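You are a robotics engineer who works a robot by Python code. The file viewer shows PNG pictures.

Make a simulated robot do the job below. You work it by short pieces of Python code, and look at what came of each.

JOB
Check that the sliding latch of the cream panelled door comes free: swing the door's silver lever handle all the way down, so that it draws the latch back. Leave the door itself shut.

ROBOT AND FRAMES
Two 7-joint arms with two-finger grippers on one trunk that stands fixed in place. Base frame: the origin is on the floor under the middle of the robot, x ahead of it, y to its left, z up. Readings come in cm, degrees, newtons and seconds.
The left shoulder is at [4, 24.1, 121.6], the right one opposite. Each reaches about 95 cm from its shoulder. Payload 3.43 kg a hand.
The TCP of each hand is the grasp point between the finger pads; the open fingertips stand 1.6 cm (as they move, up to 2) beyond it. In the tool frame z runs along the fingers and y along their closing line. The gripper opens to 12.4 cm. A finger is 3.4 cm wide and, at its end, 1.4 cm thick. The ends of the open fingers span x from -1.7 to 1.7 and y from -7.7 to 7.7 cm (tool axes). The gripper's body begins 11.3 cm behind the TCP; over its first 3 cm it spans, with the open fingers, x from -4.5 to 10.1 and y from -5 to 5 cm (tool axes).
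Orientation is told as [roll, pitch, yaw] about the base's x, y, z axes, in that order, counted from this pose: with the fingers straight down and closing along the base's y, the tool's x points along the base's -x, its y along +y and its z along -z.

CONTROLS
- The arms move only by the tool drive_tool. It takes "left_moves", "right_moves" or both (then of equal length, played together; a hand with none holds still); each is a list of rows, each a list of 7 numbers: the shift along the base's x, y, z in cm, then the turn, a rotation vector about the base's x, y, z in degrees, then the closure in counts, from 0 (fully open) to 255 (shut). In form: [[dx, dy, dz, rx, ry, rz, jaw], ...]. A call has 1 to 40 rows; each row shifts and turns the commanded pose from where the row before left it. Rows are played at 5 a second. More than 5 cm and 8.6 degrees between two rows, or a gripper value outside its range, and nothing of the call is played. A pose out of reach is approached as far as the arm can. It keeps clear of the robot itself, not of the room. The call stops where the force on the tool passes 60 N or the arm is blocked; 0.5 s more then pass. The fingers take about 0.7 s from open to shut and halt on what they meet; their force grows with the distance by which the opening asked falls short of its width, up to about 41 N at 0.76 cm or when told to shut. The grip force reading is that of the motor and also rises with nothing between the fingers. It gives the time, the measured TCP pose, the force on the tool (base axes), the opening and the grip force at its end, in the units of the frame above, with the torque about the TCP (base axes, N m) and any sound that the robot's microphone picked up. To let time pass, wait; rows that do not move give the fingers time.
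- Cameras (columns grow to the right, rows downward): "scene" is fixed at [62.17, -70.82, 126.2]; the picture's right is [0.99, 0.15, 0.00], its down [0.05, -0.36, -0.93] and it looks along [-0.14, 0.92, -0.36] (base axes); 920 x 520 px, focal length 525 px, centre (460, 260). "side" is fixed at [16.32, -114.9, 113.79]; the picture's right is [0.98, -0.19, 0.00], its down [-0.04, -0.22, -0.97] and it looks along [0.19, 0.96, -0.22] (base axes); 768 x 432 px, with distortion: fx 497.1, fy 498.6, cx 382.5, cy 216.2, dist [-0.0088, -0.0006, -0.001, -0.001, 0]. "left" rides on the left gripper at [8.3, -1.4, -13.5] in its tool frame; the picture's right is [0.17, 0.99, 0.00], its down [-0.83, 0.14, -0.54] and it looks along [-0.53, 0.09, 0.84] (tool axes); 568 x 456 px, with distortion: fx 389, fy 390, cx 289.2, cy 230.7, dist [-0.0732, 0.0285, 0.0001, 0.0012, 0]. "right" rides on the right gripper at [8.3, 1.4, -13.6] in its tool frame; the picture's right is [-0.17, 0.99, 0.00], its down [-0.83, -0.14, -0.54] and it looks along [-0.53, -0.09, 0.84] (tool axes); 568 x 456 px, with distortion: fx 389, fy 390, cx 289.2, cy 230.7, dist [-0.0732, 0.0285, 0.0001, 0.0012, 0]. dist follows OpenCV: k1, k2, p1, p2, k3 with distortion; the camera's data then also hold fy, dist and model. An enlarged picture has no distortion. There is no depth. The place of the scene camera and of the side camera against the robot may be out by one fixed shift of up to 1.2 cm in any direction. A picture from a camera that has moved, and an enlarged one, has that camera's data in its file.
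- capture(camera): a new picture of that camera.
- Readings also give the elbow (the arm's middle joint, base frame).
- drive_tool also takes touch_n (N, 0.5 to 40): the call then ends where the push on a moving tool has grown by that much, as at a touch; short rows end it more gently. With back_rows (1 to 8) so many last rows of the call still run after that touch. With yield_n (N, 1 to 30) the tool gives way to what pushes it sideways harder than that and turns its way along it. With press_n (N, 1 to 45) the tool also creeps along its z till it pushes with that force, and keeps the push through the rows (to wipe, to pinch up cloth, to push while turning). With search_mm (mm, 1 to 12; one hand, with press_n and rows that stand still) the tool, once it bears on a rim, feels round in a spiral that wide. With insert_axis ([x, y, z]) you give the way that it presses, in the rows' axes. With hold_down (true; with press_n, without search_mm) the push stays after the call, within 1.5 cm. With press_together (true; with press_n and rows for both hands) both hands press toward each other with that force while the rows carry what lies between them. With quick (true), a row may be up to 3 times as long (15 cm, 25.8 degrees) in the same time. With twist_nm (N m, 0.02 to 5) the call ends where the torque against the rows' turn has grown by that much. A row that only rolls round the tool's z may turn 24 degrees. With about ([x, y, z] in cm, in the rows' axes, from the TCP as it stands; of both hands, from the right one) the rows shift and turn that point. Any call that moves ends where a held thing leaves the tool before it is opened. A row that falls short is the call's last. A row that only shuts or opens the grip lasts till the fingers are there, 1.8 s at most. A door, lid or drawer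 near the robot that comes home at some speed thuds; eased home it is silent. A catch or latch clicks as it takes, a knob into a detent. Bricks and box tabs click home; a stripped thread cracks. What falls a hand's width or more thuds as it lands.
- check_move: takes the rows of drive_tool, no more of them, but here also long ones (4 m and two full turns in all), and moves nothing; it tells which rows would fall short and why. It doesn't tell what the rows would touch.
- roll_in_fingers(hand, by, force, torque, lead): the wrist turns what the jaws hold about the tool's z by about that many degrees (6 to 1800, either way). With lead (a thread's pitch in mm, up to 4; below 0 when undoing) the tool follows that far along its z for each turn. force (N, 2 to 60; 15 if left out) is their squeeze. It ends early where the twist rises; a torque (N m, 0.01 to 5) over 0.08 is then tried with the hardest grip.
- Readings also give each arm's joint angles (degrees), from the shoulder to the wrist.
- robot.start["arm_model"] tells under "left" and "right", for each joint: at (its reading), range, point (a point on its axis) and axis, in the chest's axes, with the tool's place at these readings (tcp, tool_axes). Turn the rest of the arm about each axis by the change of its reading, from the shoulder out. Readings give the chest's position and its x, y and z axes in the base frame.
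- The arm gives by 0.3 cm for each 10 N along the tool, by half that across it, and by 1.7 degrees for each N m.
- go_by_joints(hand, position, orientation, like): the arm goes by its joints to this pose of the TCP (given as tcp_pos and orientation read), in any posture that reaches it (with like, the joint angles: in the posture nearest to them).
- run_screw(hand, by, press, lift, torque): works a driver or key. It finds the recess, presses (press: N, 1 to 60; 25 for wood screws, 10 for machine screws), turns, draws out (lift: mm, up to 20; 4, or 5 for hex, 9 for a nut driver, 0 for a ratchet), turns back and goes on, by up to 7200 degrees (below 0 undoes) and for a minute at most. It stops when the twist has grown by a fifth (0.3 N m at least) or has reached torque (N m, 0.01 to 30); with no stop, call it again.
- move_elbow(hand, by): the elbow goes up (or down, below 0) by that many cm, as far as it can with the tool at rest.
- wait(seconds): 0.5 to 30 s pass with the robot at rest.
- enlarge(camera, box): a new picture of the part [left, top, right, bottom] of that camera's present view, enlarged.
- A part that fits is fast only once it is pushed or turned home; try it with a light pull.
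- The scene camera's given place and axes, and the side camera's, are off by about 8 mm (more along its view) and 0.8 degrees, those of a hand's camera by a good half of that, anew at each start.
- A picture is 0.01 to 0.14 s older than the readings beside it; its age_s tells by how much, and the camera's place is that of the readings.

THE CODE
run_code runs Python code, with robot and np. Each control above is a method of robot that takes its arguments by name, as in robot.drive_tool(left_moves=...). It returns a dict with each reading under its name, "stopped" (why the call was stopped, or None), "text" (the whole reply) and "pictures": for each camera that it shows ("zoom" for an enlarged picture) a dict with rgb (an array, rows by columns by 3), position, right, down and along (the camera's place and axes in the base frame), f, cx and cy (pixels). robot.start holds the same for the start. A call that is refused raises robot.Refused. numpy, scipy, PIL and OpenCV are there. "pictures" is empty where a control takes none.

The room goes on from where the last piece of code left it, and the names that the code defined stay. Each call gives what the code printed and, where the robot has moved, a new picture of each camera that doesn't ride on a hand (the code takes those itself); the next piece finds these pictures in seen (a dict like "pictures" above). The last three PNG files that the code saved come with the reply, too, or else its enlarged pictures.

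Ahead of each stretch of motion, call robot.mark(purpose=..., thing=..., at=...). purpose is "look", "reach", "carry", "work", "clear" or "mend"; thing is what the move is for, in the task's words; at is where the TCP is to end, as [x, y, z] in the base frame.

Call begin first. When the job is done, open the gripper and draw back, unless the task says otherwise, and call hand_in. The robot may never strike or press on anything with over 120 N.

Request:
begin()

```text
The code runs in /workdir/runs/start0.
t: 0.0
left_tcp_pos: [6.25, 25.31, 28.84]
left_orientation: [2.3, -6.7, -18.7]
left_wrist_force: [-0.7, 0.7, -0.5]
left_moment: [0.01, 0.02, -0.02]
left_opening: 12.4
left_grasp_force: 0.0
left_joint angles: [-17.2, 4.6, -11.5, 35.5, 0.0, -12.6, 0.0]
left_elbow: [-3.87, 26.35, 85.63]
right_tcp_pos: [32.67, -9.47, 118.84]
right_orientation: [0.1, 0.0, 4.6]
right_wrist_force: [-0.3, -0.8, 0.1]
right_moment: [-0.03, 0.03, -0.04]
right_opening: 12.37
right_grasp_force: 0.1
right_joint angles: [116.8, 34.2, -78.5, 123.0, -98.8, 122.4, -133.2]
right_elbow: [32.0, -42.21, 136.67]
chest position: [0.14, 0.01, 121.64]
chest axes: [[1.0, 0.0, 0.0], [0.0, 1.0, 0.0], [0.0, 0.0, 1.0]]
at 0 s; pictures: scene, side
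```

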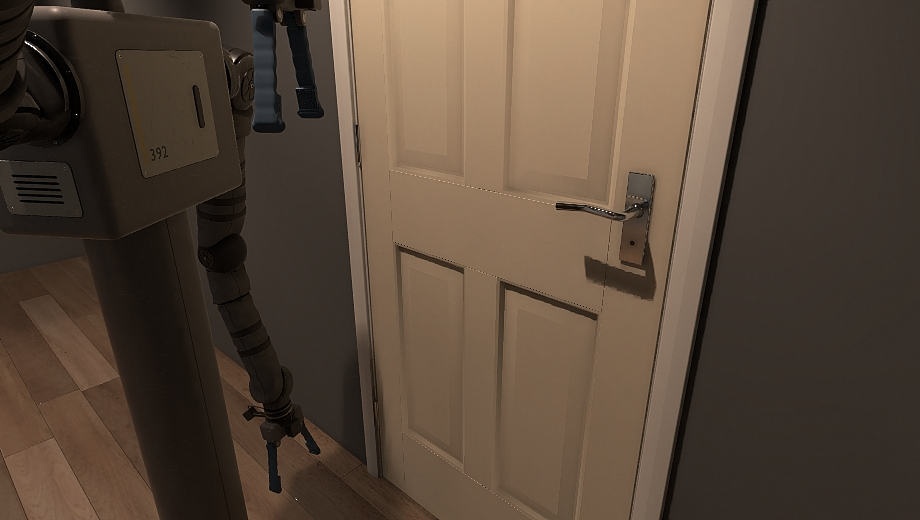

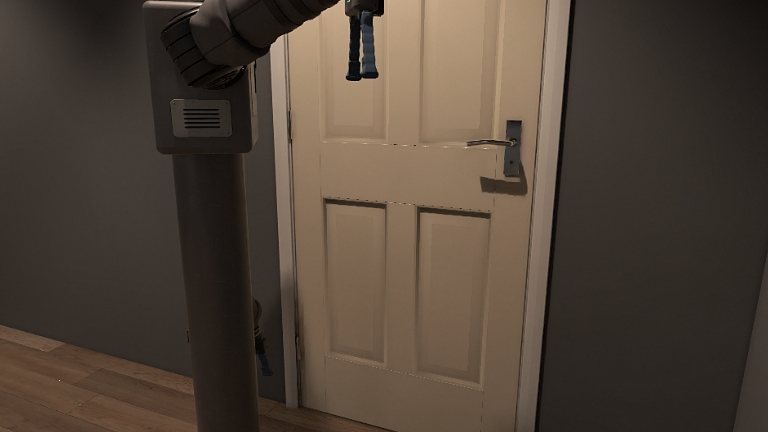

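```python
from PIL import Image
print(robot.start.keys())
print(robot.start["arm_model"])
z1=robot.enlarge(camera="scene",box=[540,160,680,280])
z2=robot.enlarge(camera="side",box=[450,105,550,195])
for z in (z1,z2):
    p=z['pictures']['zoom']; print({k:(v if k!='rgb' else v.shape) for k,v in p.items()})
for k,p in robot.start['pictures'].items():
    print(k,{k:(v if k!='rgb' else v.shape) for k,v in p.items()})
```

```text
dict_keys(['stopped', 'text', 't', 'left_tcp_pos', 'left_orientation', 'left_wrist_force', 'left_moment', 'left_opening', 'left_grasp_force', 'left_joint angles', 'left_elbow', 'right_tcp_pos', 'right_orientation', 'right_wrist_force', 'right_moment', 'right_opening', 'right_grasp_force', 'right_joint angles', 'right_elbow', 'chest position', 'chest axes', 'pictures', 'arm_model'])
{'left': {'at': [-17.19, 4.58, -11.46, 35.52, 0.0, -12.61, 0.0], 'range': [[-66.0, 170.0], [-23.0, 147.0], [-147.0, 147.0], [2.0, 144.0], [-164.0, 164.0], [-164.0, 164.0], [-172.0, 172.0]], 'point': [[4.0, 16.83, 0.0], [4.0, 24.12, 0.0], [0.76, 25.0, -10.46], [-3.88, 26.43, -35.83], [-3.57, 26.54, -46.92], [3.25, 25.41, -68.46], [3.93, 25.41, -73.92]], 'axis': [[0.0, -1.0, 0.0], [0.9553, 0.0, -0.2955], [0.2946, -0.0798, 0.9523], [-0.2129, -0.9769, -0.016], [-0.3016, 0.0501, 0.9521], [-0.3352, -0.8209, 0.4624], [-0.1227, -0.0002, 0.9924]], 'slides': [False, False, False, False, False, False, False], 'tcp': [6.26, 25.41, -92.78], 'tool_axes': [[-0.9407, 0.3187, -0.1162], [0.3163, 0.9478, 0.0393], [0.1227, 0.0002, -0.9924]]}, 'right': {'at': [116.79, 34.17, -78.49, 123.05, -98.82, 122.45, -133.18], 'range': [[-66.0, 170.0], [-23.0, 147.0], [-147.0, 147.0], [2.0, 144.0], [-164.0, 164.0], [-164.0, 164.0], [-172.0, 172.0]], 'point': [[4.0, -16.84, 0.0], [4.0, -24.13, 0.0], [12.12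, -30.3, 4.1], [32.31, -42.16, 14.99], [34.22, -31.76, 18.33], [32.71, -9.45, 21.81], [32.71, -9.44, 16.31]], 'axis': [[0.0, -1.0, 0.0], [0.4507, 0.0, -0.8927], [0.7386, -0.5616, 0.3729], [-0.5417, -0.1651, 0.8242], [-0.0664, 0.9859, 0.1539], [-0.6783, 0.5395, -0.4988], [-0.0006, 0.0017, -1.0]], 'slides': [False, False, False, False, False, False, False], 'tcp': [32.7, -9.41, -2.69], 'tool_axes': [[-0.9966, -0.0822, 0.0005], [-0.0822, 0.9966, 0.0018], [-0.0006, 0.0017, -1.0]]}}
{'position': array([ 62.17, -70.82, 126.2 ]), 'right': array([0.9889, 0.1487, 0.    ]), 'down': array([ 0.0541, -0.3596, -0.9315]), 'along': array([-0.1385,  0.9212, -0.3636]), 'f': 2274.9, 'cx': -190.0, 'cy': 433.3, 'age_s': 0.078, 'rgb': (520, 920, 3)}
{'position': array([  16.32, -114.9 ,  113.79]), 'right': array([ 0.9816, -0.191 ,  0.    ]), 'down': array([-0.0429, -0.2203, -0.9745]), 'along': array([ 0.1861,  0.9566, -0.2244]), 'f': 2406.2, 'cx': -185.8, 'cy': 537.2, 'age_s': 0.092, 'rgb': (435, 768, 3)}
scene {'position': array([ 62.17, -70.82, 126.2 ]), 'right': array([0.9889, 0.1487, 0.    ]), 'down': array([ 0.0541, -0.3596, -0.9315]), 'along': array([-0.1385,  0.9212, -0.3636]), 'f': 525.0, 'cx': 460.0, 'cy': 260.0, 'age_s': 0.078, 'rgb': (520, 920, 3)}
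right {'position': array([ 24.28,  -8.74, 132.44]), 'right': array([0.0842, 0.9965, 0.0015]), 'down': array([ 0.8394, -0.0718,  0.5388]), 'along': array([ 0.537 , -0.0441, -0.8425]), 'f': 389.0, 'cx': 289.2, 'cy': 230.7, 'fy': 390.0, 'dist': array([-0.0732,  0.0285,  0.0001,  0.0012,  0.    ]), 'model': 'radial', 'age_s': 0.085, 'rgb': (456, 568, 3)}
left {'position': array([-3.67, 26.62, 41.16]), 'right': array([0.1561, 0.9876, 0.0198]), 'down': array([ 0.7601, -0.133 ,  0.6361]), 'along': array([ 0.6308, -0.0843, -0.7713]), 'f': 389.0, 'cx': 289.2, 'cy': 230.7, 'fy': 390.0, 'dist': array([-0.0732,  0.0285,  0.0001,  0.0012,  0.    ]), 'model': 'radial', 'age_s': 0.069, 'rgb': (456, 568, 3)}
side {'position': array([  16.32, -114.9 ,  113.79]), 'right': array([ 0.9816, -0.191 ,  0.    ]), 'down': array([-0.0429, -0.2203, -0.9745]), 'along': array([ 0.1861,  0.9566, -0.2244]), 'f': 497.1, 'cx': 382.5, 'cy': 216.2, 'fy': 498.6, 'dist': array([-0.0088, -0.0006, -0.001 , -0.001 ,  0.    ]), 'model': 'radial', 'age_s': 0.092, 'rgb': (432, 768, 3)}
at 0 s; pictures: 002_zoom.png, 003_zoom.png
```

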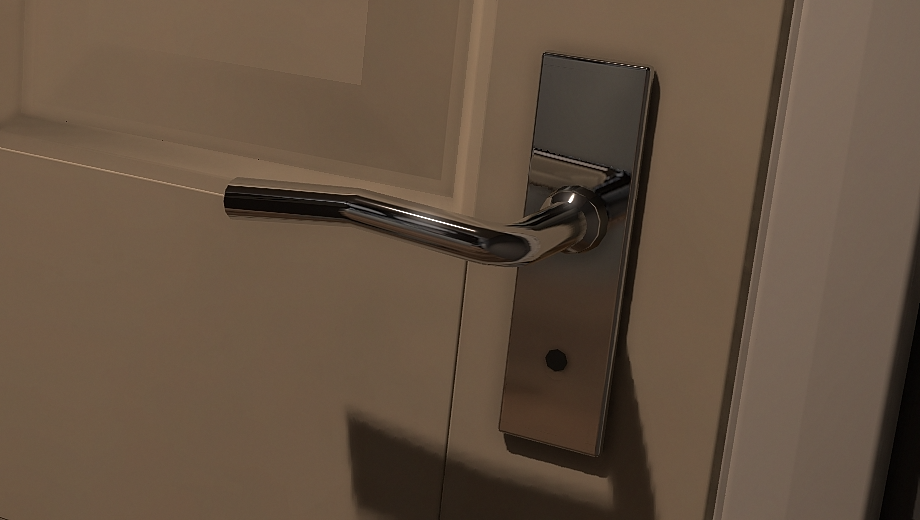

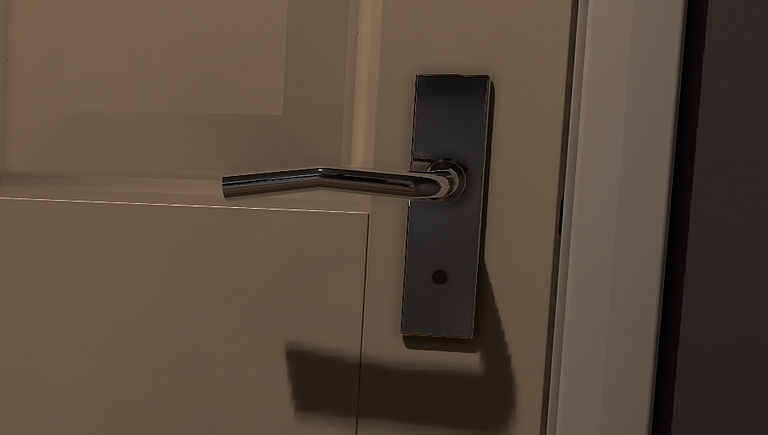

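```python
import cv2
def ray(p,u,v):
    if 'dist' in p:
        K=np.array([[p['f'],0,p['cx']],[0,p.get('fy',p['f']),p['cy']],[0,0,1]])
        x,y=cv2.undistortPoints(np.array([[[u,v]]],float),K,np.array(p['dist']))[0,0]
    else:
        x=(u-p['cx'])/p['f']; y=(v-p['cy'])/p.get('fy',p['f'])
    d=np.array(p['along'])+x*np.array(p['right'])+y*np.array(p['down'])
    return np.array(p['position'],float), d/np.linalg.norm(d)
def tri(*rs):
    A=np.zeros((3,3));b=np.zeros(3)
    for o,d in rs:
        M=np.eye(3)-np.outer(d,d);A+=M;b+=M@o
    X=np.linalg.solve(A,b)
    return X,[np.linalg.norm(np.cross(X-o,d)) for o,d in rs]
def proj(p,X):
    d=np.array(X,float)-p['position']
    c=np.array([d@p['right'],d@p['down'],d@p['along']])
    if 'dist' in p:
        K=np.array([[p['f'],0,p['cx']],[0,p.get('fy',p['f']),p['cy']],[0,0,1]])
        return cv2.projectPoints(c[None],np.zeros(3),np.zeros(3),K,np.array(p['dist']))[0][0,0]
    return np.array([p['cx']+p['f']*c[0]/c[2],p['cy']+p.get('fy',p['f'])*c[1]/c[2]])
np.set_printoptions(precision=2,suppress=True)
A=z1['pictures']['zoom'];B=z2['pictures']['zoom']
pts={'TL':((543,53),(416,74)),'TR':((651,68),(489,75)),'BL':((499,430),(402,334)),'BR':((598,456),(473,338)),'key':((556,360),(439.5,276.5)),'tip':((226,201),(223,187)),'bend':((353,206),(322,177)),'elbow':((510,247),(430,186)),'rose':((577,218),(447,180))}
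P={}
for k,(a,b) in pts.items():
    X,e=tri(ray(A,*a),ray(B,*b));P[k]=X;print(k,X,np.array(e))
S=robot.start['pictures']['scene'];D=robot.start['pictures']['side']
for k,(a,b) in {'p1':((395,243),(323,198)),'p2':((598,314),(491,212)),'p3':((499,279),(417,206)),'p4':((465,267),(387,203)),'p5':((404,433),(326,355)),'p6':((464,472),(385,367)),'p7':((390,170),(321,141))}.items():
    X,e=tri(ray(S,*a),ray(D,*b));P[k]=X;print(k,X,np.array(e))
Image.fromarray(robot.start['pictures']['right']['rgb']).save('r.png')
Image.fromarray(S['rgb']).resize((1840,1040)).save('s.png')
Image.fromarray(D['rgb']).resize((1536,864)).save('d.png')
```

```text
TL [ 76.5   15.28 108.78] [0.03 0.03]
TR [ 79.94  13.21 108.78] [0.03 0.03]
BL [76.53 15.33 93.89] [0.04 0.04]
BR [79.91 13.13 93.87] [0.03 0.03]
key [78.1  14.1  97.33] [0.01 0.01]
tip [ 65.43  15.92 102.53] [0.04 0.04]
bend [ 69.98  12.71 103.33] [0.11 0.11]
elbow [ 75.27  10.02 102.88] [0.01 0.01]
rose [ 78.25  14.22 102.86] [0.04 0.04]
p1 [27.91 48.55 82.6 ] [0.08 0.08]
p2 [74.19 17.18 82.53] [0.13 0.13]
p3 [55.28 29.97 82.59] [0.05 0.05]
p4 [47.18 36.04 82.51] [0.09 0.09]
p5 [27.72 48.34 25.09] [0.42 0.42]
p6 [46.9  35.81 25.23] [0.51 0.51]
p7 [ 27.77  47.51 101.26] [0.12 0.12]
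at 0 s; pictures: r.png, s.png, d.png
```

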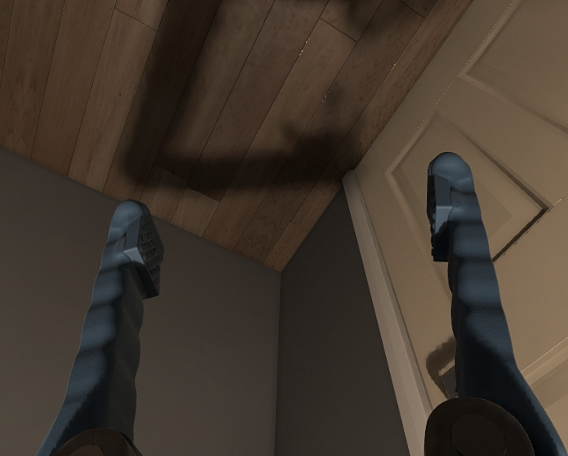

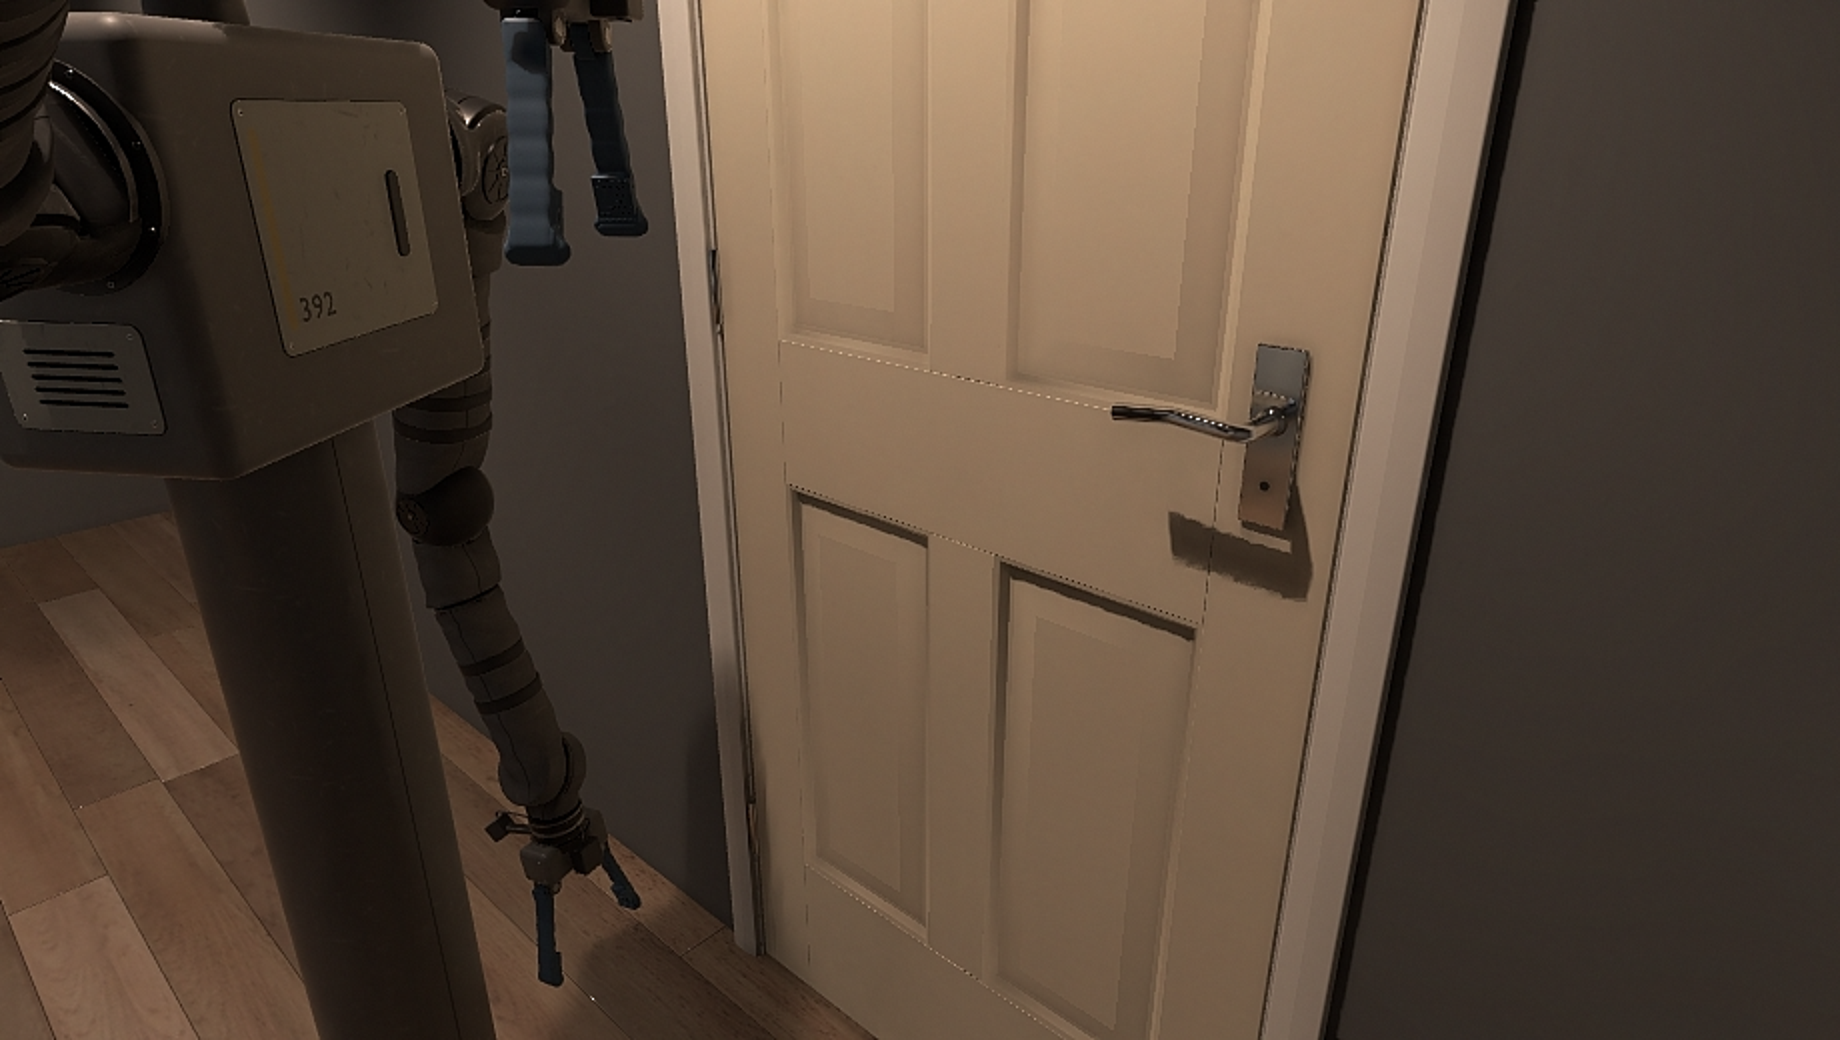

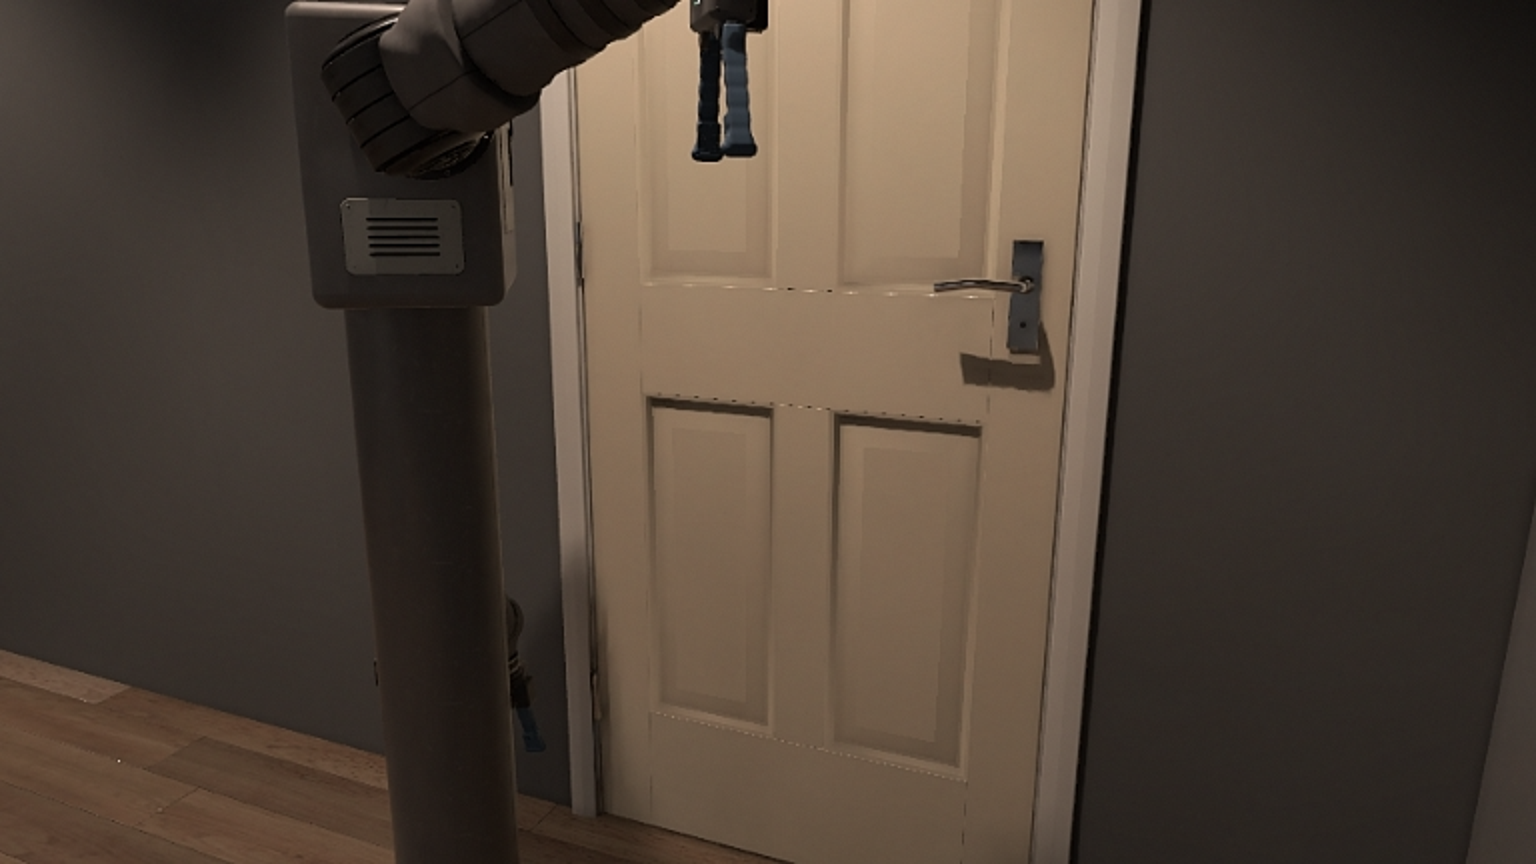

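```python
from scipy.spatial.transform import Rotation as R, Slerp
R0=np.array([[-1,0,0],[0,1,0],[0,0,-1]],float).T
def rot(o): return R.from_euler('xyz',o,degrees=True).as_matrix()@R0
def eul(M): return R.from_matrix(M@R0.T).as_euler('xyz',degrees=True)
st=robot.start
print(rot(st['right_orientation']).T)
yaw=np.radians(56.0)
n=np.array([np.cos(yaw),np.sin(yaw),0]); L=np.array([-n[1],n[0],0]); Z=np.array([0,0,1.])
O=(P['TL']+P['TR']+P['BL']+P['BR'])/4; O[2]=102.86
for k,X in P.items(): print(k,np.array([(X-O)@L,(X-O)@n,(X-O)@Z]))
p0=np.array(st['right_tcp_pos']);M0=rot(st['right_orientation'])
G=O+8*L-5.3*n+0.3*Z
for s in (1,-1):
    M1=np.array([s*L,s*Z,n]).T
    pre=G-12*n
    rv=R.from_matrix(M1@M0.T).as_rotvec(degrees=True)
    rows=[[*(pre-p0),*rv,100],[*(12*n),0,0,0,100]]
    q=G.copy()
    for i in range(6):
        q2=O+R.from_rotvec(-n*10,degrees=True).apply(q-O)
        rows.append([*(q2-q),*(-n*10),255]);q=q2
    print(s,eul(M1),np.linalg.norm(rv),q)
    r=robot.check_move(right_moves=[[float(x) for x in r] for r in rows]);print(r['text'])
```

```text
[[-1.   -0.08  0.  ]
 [-0.08  1.    0.  ]
 [-0.    0.   -1.  ]]
TL [ 2.01 -0.09  5.92]
TR [-2.    0.1   5.92]
BL [ 2.01 -0.04 -8.97]
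BR [-2.02  0.03 -8.99]
key [ 0.02 -0.18 -5.53]
tip [11.55 -5.76 -0.33]
bend [ 5.98 -5.87  0.47]
elbow [ 0.09 -5.15  0.02]
rose [-0.03  0.    0.  ]
p1 [ 60.9    0.31 -20.26]
p2 [  4.99   0.18 -20.33]
p3 [ 27.82   0.21 -20.27]
p4 [ 37.92   0.72 -20.35]
p5 [ 60.94   0.03 -77.77]
p6 [ 38.03   0.37 -77.63]
p7 [60.43 -0.62 -1.6 ]
1 [ 90.   0. -34.] 96.18188854401807 [71.73 12.23 96.08]
every row is in reach
-1 [-90.   0. 146.] 152.99298023249028 [71.73 12.23 96.08]
right hand would fall short: row 1, 2, 3, 4, 5, 6, 7, 8 (row 1: joint 5 at its end (1 is at the shoulder); short by 16.0 cm and 68.0 degrees; another posture of the arm reaches the last pose)
at 0 s; pictures: scene, side
```

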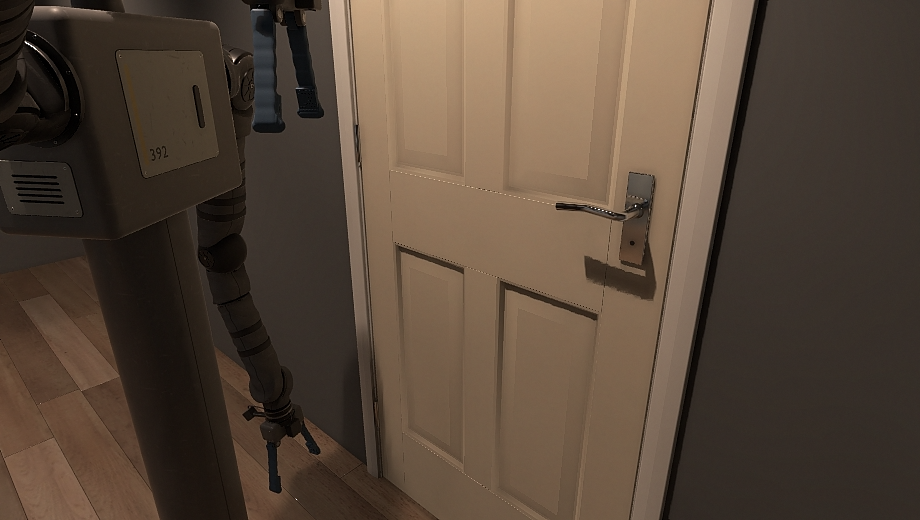

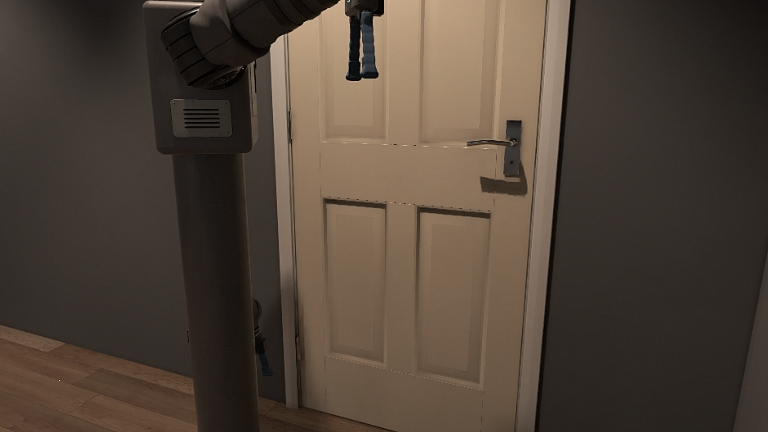

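```python
def ease(N):
    t=np.linspace(0,1,N+1); return 0.5-0.5*np.cos(np.pi*t)
def rows_to(pa,Ma,pb,Mb,N,ja,jb):
    s=ease(N);rv=R.from_matrix(Mb@Ma.T).as_rotvec(degrees=True)
    return [[*map(float,(pb-pa)*(s[i+1]-s[i])),*map(float,rv*(s[i+1]-s[i])),int(round(ja+(jb-ja)*s[i+1]))] for i in range(N)]
M1=np.array([L,Z,n]).T
G=O+8.5*L-5.5*n+0.1*Z
pre=G-10*n
robot.mark(purpose="reach",thing="silver lever handle of the cream panelled door",at=[float(x) for x in G])
r=robot.drive_tool(right_moves=rows_to(p0,M0,pre,M1,19,0,120))
print(r['text'])
cmdp=pre.copy();cmdM=M1.copy()
H1=robot.capture(camera="right")['pictures']['right']
Image.fromarray(H1['rgb']).resize((1136,912),Image.LANCZOS).save('h1.png')
print({k:v for k,v in H1.items() if k!='rgb'})
for k in pts: print(k,proj(H1,P[k]))
```

```text
t: 4.3
left_tcp_pos: [6.25, 25.3, 28.84]
left_orientation: [2.3, -6.7, -18.7]
left_wrist_force: [0.5, 0.1, -0.1]
left_moment: [-0.01, -0.02, 0.02]
left_opening: 12.4
left_grasp_force: 0.1
left_joint angles: [-17.2, 4.6, -11.5, 35.5, 0.0, -12.6, 0.0]
left_elbow: [-3.87, 26.35, 85.63]
right_tcp_pos: [62.52, 6.24, 103.1]
right_orientation: [89.8, 0.0, -34.2]
right_wrist_force: [0.5, -0.8, 0.4]
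right_moment: [0.01, 0.04, -0.01]
right_opening: 6.61
right_grasp_force: 0.1
right_joint angles: [43.3, 29.5, -56.7, 100.7, -128.4, 13.1, -96.4]
right_elbow: [27.97, -40.17, 98.61]
right joints allow a turn about the tool's z of: [200.0, -120.0]
chest position: [0.14, 0.01, 121.64]
chest axes: [[1.0, 0.0, 0.0], [0.0, 1.0, 0.0], [0.0, 0.0, 1.0]]
{'position': array([ 48.11,  -0.23, 104.55]), 'right': array([ 0.14, -0.09,  0.99]), 'down': array([ 0.38, -0.91, -0.14]), 'along': array([ 0.91,  0.4 , -0.09]), 'f': 389.0, 'cx': 289.2, 'cy': 230.7, 'fy': 390.0, 'dist': array([-0.07,  0.03,  0.  ,  0.  ,  0.  ]), 'model': 'radial', 'age_s': 0.095}
TL [371.36 183.65]
TR [373.37 223.63]
BL [196.09 209.32]
BR [208.9  246.98]
key [240.33 224.1 ]
tip [271.33  95.97]
bend [299.54 180.57]
elbow [305.28 248.22]
rose [303.4  214.55]
at 4 s; pictures: scene, side, h1.png
```

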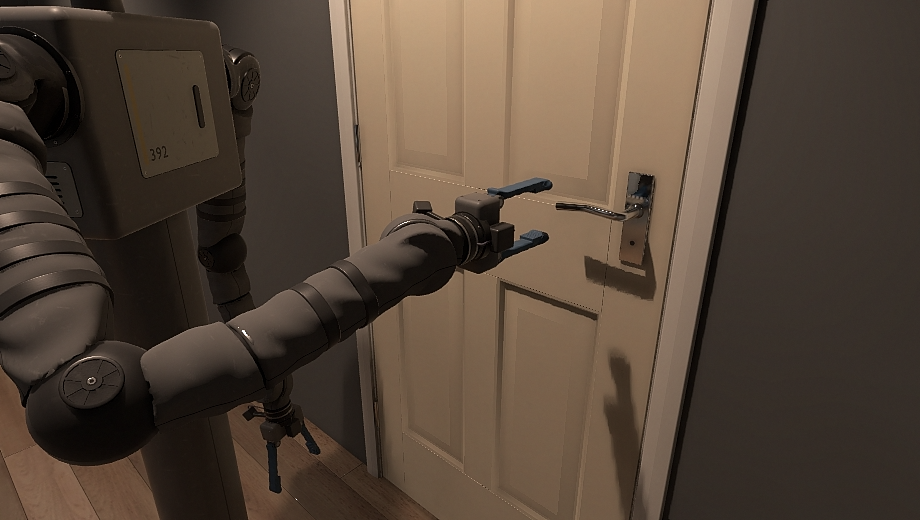

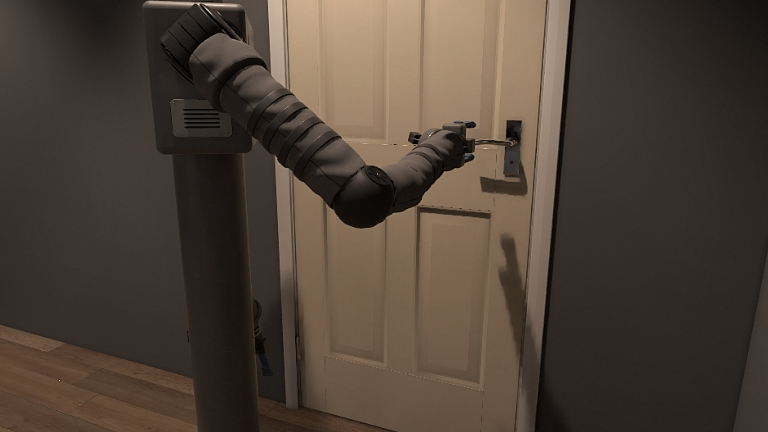

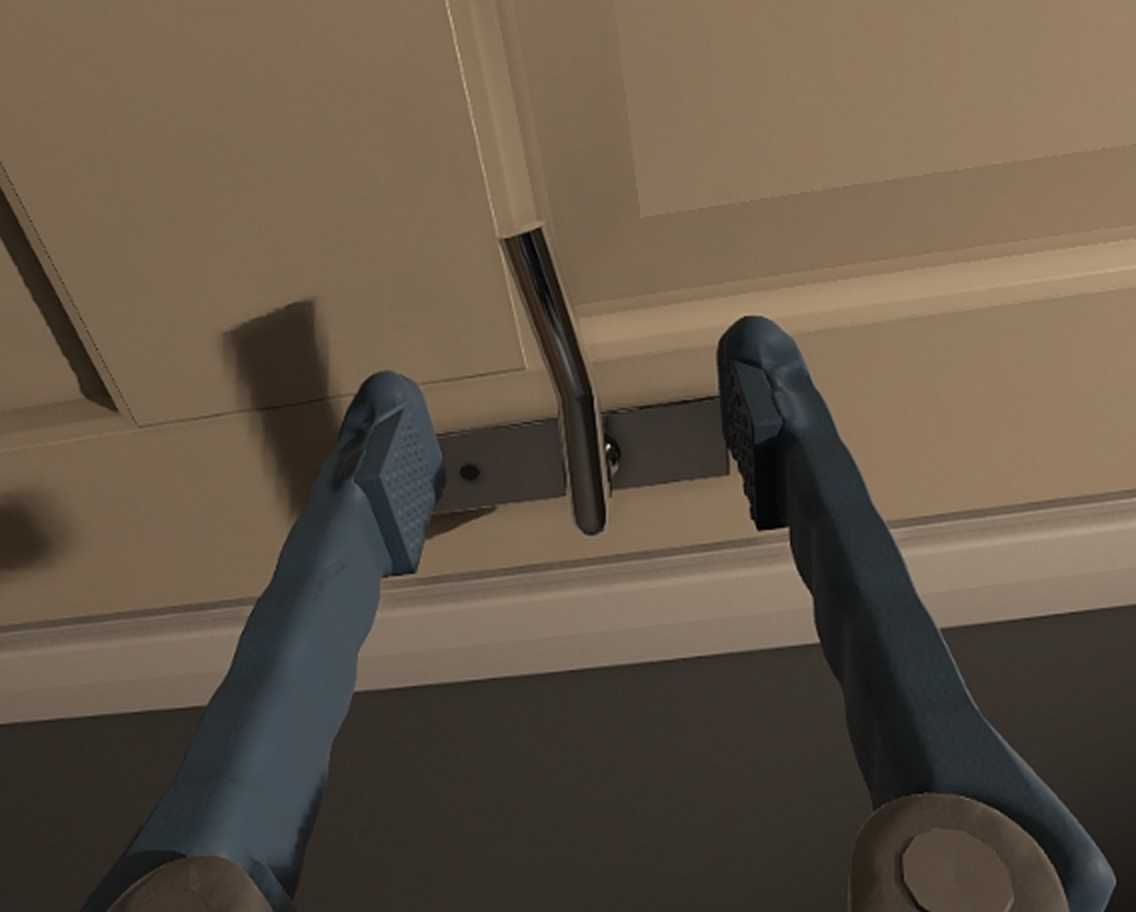

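```python
r1=r
E1=robot.enlarge(camera="right",box=[190,90,410,290])['pictures']['zoom']
E2=robot.enlarge(camera="scene",box=[480,160,680,275])['pictures']['zoom']
E3=robot.enlarge(camera="side",box=[430,105,550,190])['pictures']['zoom']
tp=np.array(r1['right_tcp_pos']);tM=rot(r1['right_orientation'])
def draw(p,Xs,name,gain=1.5):
    im=np.clip(p['rgb'].astype(float)*gain,0,255).astype(np.uint8).copy()
    for X in Xs:
        u=proj(p,X); cv2.circle(im,(int(round(u[0])),int(round(u[1]))),2,(0,255,0),-1)
    Image.fromarray(im).save(name)
fs=[tp+tM@np.array([x,s*y,1.6]) for s in (1,-1) for x in (-1.7,1.7) for y in (3.3,4.7)]
draw(E1,fs,'e1.png');draw(E2,fs,'e2.png');draw(E3,fs,'e3.png')
for E in (E1,E2,E3): print(E['f'],E['cx'],E['cy'],E['rgb'].shape)
```

```text
872.3 259.5 319.3 (453, 568, 3)
2373.8 -82.6 452.2 (520, 920, 3)
2547.5 -167.9 568.7 (435, 768, 3)
at 4 s; pictures: e1.png, e2.png, e3.png
```

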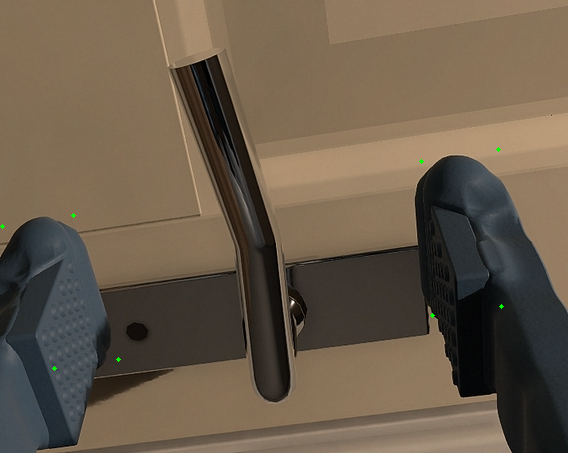

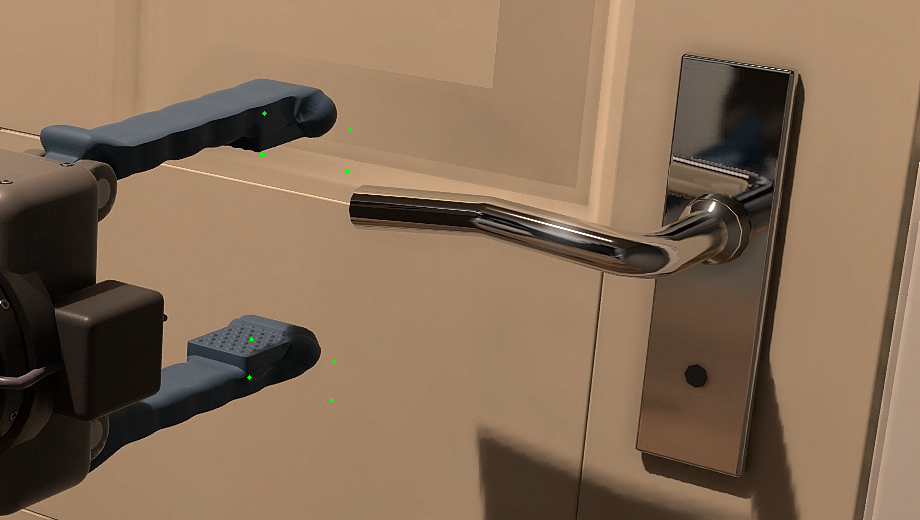

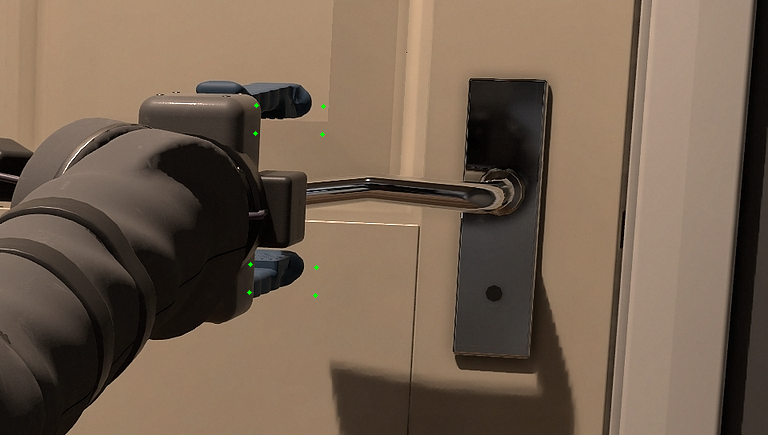

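```python
from scipy.optimize import least_squares
for a,b,s in (((318,113),(298,102),1),((303,349),(291,266),-1)):
    X,e=tri(ray(E2,*a),ray(E3,*b)); print(X,e,tp+tM@np.array([-1.1,s*4.0,1.0])-X)
H0=robot.start['pictures']['right']
obs={k:[(0,A,a),(1,B,b)] for k,(a,b) in pts.items() if k not in('elbow','rose')}
obs['key'].append((2,E1,(137,331)))
obs['tip'].append((2,E1,(198,59)))
obs['bend'].append((2,E1,(257,243)))
obs['TL'].append((2,E1,(421,249)))
obs['TR'].append((2,E1,(427,334)))
obs['fld']=[(0,E2,(493,89)),(1,E3,(329,122)),(2,E1,(329,43))]
obs['rail']=[(1,E3,(419,225)),(2,E1,(201,215))]
obs['p2']=[(0,S,(600.5,312.5)),(1,D,(492.5,211)),(2,H1,(68.5,213))]
for k,(a,b) in {'p1':((395,243),(323,198)),'p3':((499,279),(417,206)),'p4':((465,267),(387,203)),'p7':((390,170),(321,141))}.items(): obs[k]=[(0,S,a),(1,D,b)]
keys=list(obs)
X0=np.array([tri(*[ray(p,*u) for c,p,u in obs[k]])[0] for k in keys])
known=[(0,E2,(318,113),tp+tM@[-1.1,4,1.]),(0,E2,(303,349),tp+tM@[-1.1,-4,1.]),(1,E3,(298,102),tp+tM@[-1.1,4,1.]),(1,E3,(291,266),tp+tM@[-1.1,-4,1.]),
 (2,E1,(458,192),tp+tM@[1.1,4,1.]),(2,E1,(45,250),tp+tM@[1.1,-4,1.])]
def cr(x,c,p,u):
    o,d=ray(p,*u);q=x[6*c:6*c+6]
    return o+q[:3]+(x[18:21] if c<2 else 0),R.from_rotvec(q[3:],degrees=True).apply(d)
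def res(x):
    out=[]
    for c in range(3):
        s=0.5 if c<2 else 0.27
        out+=list(x[6*c:6*c+6]/s)
    out+=list(x[18:21]/0.6)
    X=x[21:].reshape(-1,3)
    for k,Xk in zip(keys,X):
        for c,p,u in obs[k]:
            o,d=cr(x,c,p,u);v=(Xk-o)/np.linalg.norm(Xk-o)
            out+=list(np.cross(v,d)*p['f']/(4 if k in('tip','bend') else 1.5))
    for c,p,u,Xk in known:
        o,d=cr(x,c,p,u);out+=list(np.cross(Xk-o,d)/0.15)
    Q=dict(zip(keys,X))
    out+=list((Q['TL']-Q['BL'])[:2]/0.1)+list((Q['TR']-Q['BR'])[:2]/0.1)+[(Q['p1']-Q['p2'])[2]/0.3]
    return np.array(out)
sol=least_squares(res,np.r_[np.zeros(21),X0.ravel()])
x=sol.x;print(sol.cost,x[:21].reshape(-1,3))
Q=dict(zip(keys,x[21:].reshape(-1,3)))
for k in ('elbow','rose'): Q[k]=tri(cr(x,0,A,pts[k][0]),cr(x,1,B,pts[k][1]))[0]
O2=Q['rose']
for k,X in Q.items(): print(k,X,np.array([(X-O2)@L,(X-O2)@n,(X-O2)@Z]))
C=np.linalg.inv(sol.jac.T@sol.jac);print(np.sqrt(np.diag(C))[21:].reshape(-1,3)[:7])
```

```text
[ 63.83   7.57 108.02] [np.float64(0.07669370206255241), np.float64(0.07669370206253433)] [ 0.17 -1.11 -0.92]
[63.81  7.55 99.81] [np.float64(0.04757537128457), np.float64(0.04757537128456207)] [ 0.18 -1.11 -0.71]
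9.149326693391934 [[ 0.01 -0.05 -0.42]
 [-0.07  0.11 -0.11]
 [ 0.12  0.29 -0.06]
 [-0.06  0.02 -0.22]
 [-0.45 -0.4   0.06]
 [-0.15 -0.02  0.04]
 [ 0.19  0.34 -0.7 ]]
TL [ 76.54  13.9  107.86] [ 1.98 -0.12  5.79]
TR [ 79.91  11.86 107.86] [-1.95  0.07  5.79]
BL [76.54 13.92 93.26] [ 1.99 -0.11 -8.81]
BR [79.89 11.86 93.2 ] [-1.94  0.06 -8.86]
key [78.13 12.86 96.64] [ 0.08 -0.1  -5.43]
tip [ 65.68  14.83 101.77] [11.51 -5.43 -0.3 ]
bend [ 70.14  11.61 102.49] [ 6.01 -5.6   0.42]
fld [ 70.74  18.94 105.42] [9.61 0.81 3.35]
rail [ 74.87  15.66 100.06] [ 4.35  0.4  -2.01]
p2 [74.84 15.79 82.46] [  4.45   0.49 -19.61]
p1 [28.82 46.43 82.36] [ 59.73   0.16 -19.71]
p3 [55.67 28.72 82.03] [ 27.57   0.49 -20.04]
p4 [47.73 34.76 81.9 ] [ 37.53   1.06 -20.17]
p7 [ 28.6   46.28 100.38] [59.83 -0.09 -1.69]
elbow [ 75.32   8.83 102.08] [ 0.15 -5.01  0.01]
rose [ 78.25  12.9  102.07] [0. 0. 0.]
[[0.15 0.18 0.09]
 [0.16 0.18 0.1 ]
 [0.15 0.2  0.13]
 [0.17 0.2  0.13]
 [0.16 0.19 0.11]
 [0.18 0.26 0.12]
 [0.18 0.22 0.12]]
at 4 s; pictures: none, as the robot has not moved
```

```python
G=O2+8.7*L-5.35*n+0.07*Z
MG=R.from_rotvec(-n*7.0,degrees=True).as_matrix()@M1
robot.mark(purpose="reach",thing="silver lever handle of the cream panelled door",at=[float(v) for v in G])
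r=robot.drive_tool(right_moves=rows_to(cmdp,cmdM,G,MG,9,120,140))
cmdp=G.copy();cmdM=MG.copy()
def show(r):
    F=np.array(r['right_wrist_force']);M=np.array(r['right_moment']);p=np.array(r['right_tcp_pos']);d=p-O2
    print('t',r['t'],'stop',r['stopped'],'Lnz',np.array([d@L,d@n,d[2]]),'ang %.1f'%np.degrees(np.arctan2(-d[2],d@L)),'F(L,n,z)',np.array([F@L,F@n,F[2]]),'Mn %.2f'%(M@n),'Tspindle %.2f'%((M+np.cross(d/100,F))@n),'open',r['right_opening'],r['right_grasp_force'],[l for l in r['text'].split('\n') if 'sound' in l.lower() or 'hear' in l.lower()])
show(r)
H2=robot.capture(camera="right")['pictures']['right']
draw(H2,[Q['tip'],Q['bend'],Q['key'],Q['rose'],Q['fld']],'h2.png')
E4=robot.enlarge(camera="scene",box=[520,160,700,275])['pictures']['zoom'];draw(E4,[],'e4.png')
E5=robot.enlarge(camera="side",box=[450,105,560,190])['pictures']['zoom'];draw(E5,[],'e5.png')
```

```text
t 6.8 stop None Lnz [ 8.71 -5.23  0.12] ang -0.8 F(L,n,z) [ 0.05 -0.28  0.  ] Mn -0.02 Tspindle -0.02 open 5.49 0.0 []
at 7 s; pictures: scene, side, h2.png, e4.png, e5.png
```

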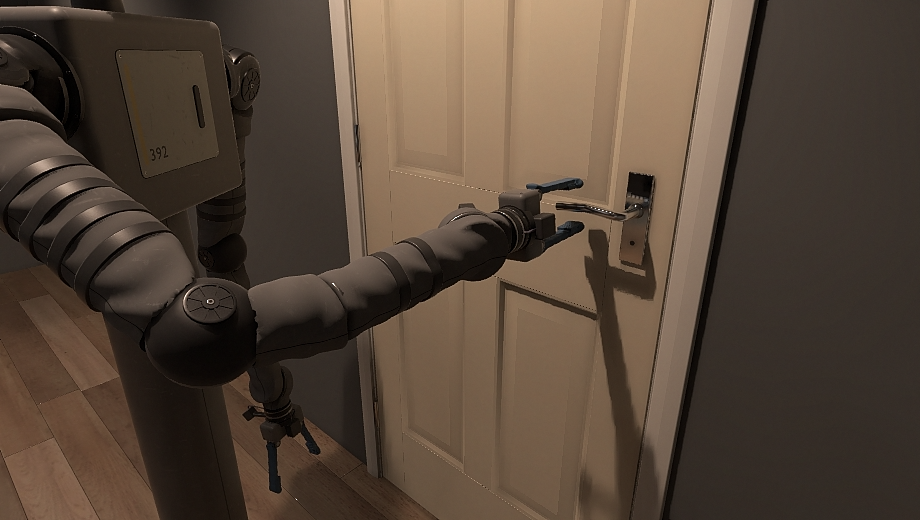

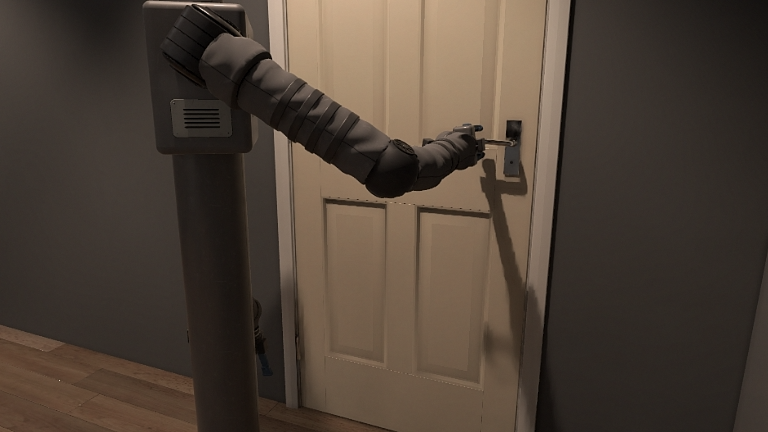

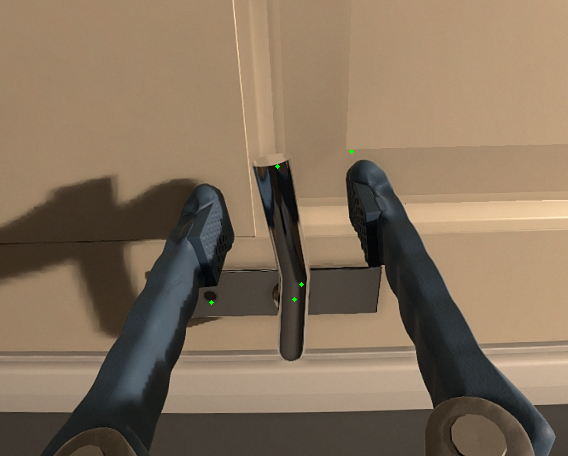

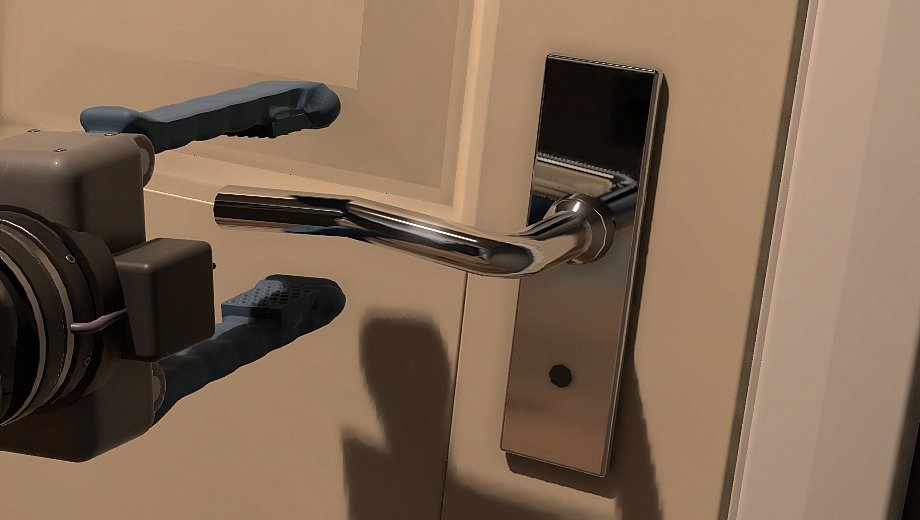

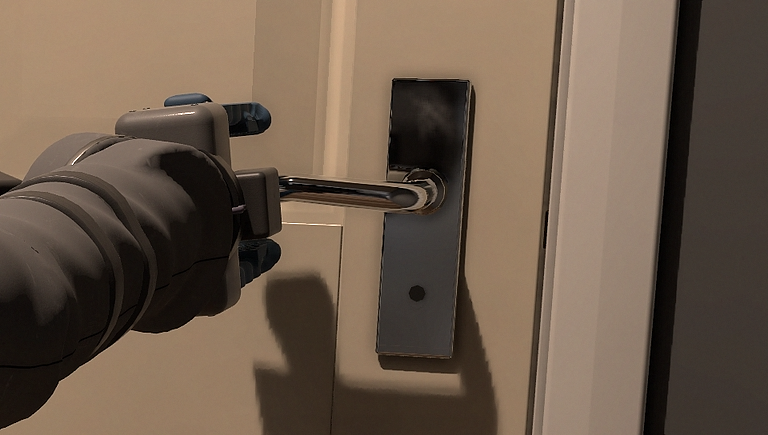

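```python
def arc_pose(a):
    Rr=R.from_rotvec(-n*a,degrees=True)
    return O2+Rr.apply(G-O2),Rr.as_matrix()@MG
def arc_rows(angs,jaw=255):
    return [[*map(float,arc_pose(b)[0]-arc_pose(a)[0]),*map(float,-n*(b-a)),jaw] for a,b in zip(angs[:-1],angs[1:])]
robot.mark(purpose="work",thing="silver lever handle: grip and swing it all the way down",at=[float(v) for v in arc_pose(40)[0]])
r=robot.drive_tool(right_moves=[[0,0,0,0,0,0,255]]);show(r)
ang=0
if 1.1<r['right_opening']<2.2 and np.linalg.norm(r['right_wrist_force'])<20:
    r=robot.drive_tool(right_moves=arc_rows([0,2,5,8,11,14,17,20]),touch_n=35);show(r);print(r['text'])
E4=robot.enlarge(camera="scene",box=[520,160,700,275])['pictures']['zoom'];draw(E4,[],'e4.png')
E5=robot.enlarge(camera="side",box=[450,105,560,190])['pictures']['zoom'];draw(E5,[],'e5.png')
H2=robot.capture(camera="right")['pictures']['right'];draw(H2,[],'h2.png')
```

```text
t 8.4 stop None Lnz [ 8.76 -5.33 -0.13] ang 0.8 F(L,n,z) [ 0.3  -1.17 -3.4 ] Mn -0.03 Tspindle -0.33 open 1.35 41.1 []
t 10.4 stop None Lnz [ 8.33 -5.04 -2.47] ang 16.5 F(L,n,z) [1.9  6.92 0.4 ] Mn 0.47 Tspindle 0.55 open 1.05 41.1 []
t: 10.4
left_tcp_pos: [6.25, 25.32, 28.83]
left_orientation: [2.2, -6.7, -18.7]
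left_wrist_force: [0.1, -0.1, -0.5]
left_moment: [0.01, -0.01, 0.0]
left_opening: 12.4
left_grasp_force: 0.0
left_joint angles: [-17.2, 4.6, -11.5, 35.5, 0.0, -12.6, 0.0]
left_elbow: [-3.87, 26.35, 85.63]
right_tcp_pos: [68.53, 13.38, 99.6]
right_orientation: [90.3, -26.3, -34.1]
right_wrist_force: [2.3, 6.8, 0.4]
right_moment: [0.3, 0.36, -0.09]
right_opening: 1.05
right_grasp_force: 41.1
right_joint angles: [55.4, 18.4, -72.3, 79.0, -130.8, -1.9, -107.5]
right_elbow: [33.84, -33.09, 102.57]
right joints allow a turn about the tool's z of: [360.0, -90.0]
chest position: [0.16, 0.05, 121.64]
chest axes: [[1.0, 0.0001, -0.0002], [-0.0001, 1.0, -0.0003], [0.0002, 0.0003, 1.0]]
at 10 s; pictures: scene, side, e4.png, e5.png, h2.png
```

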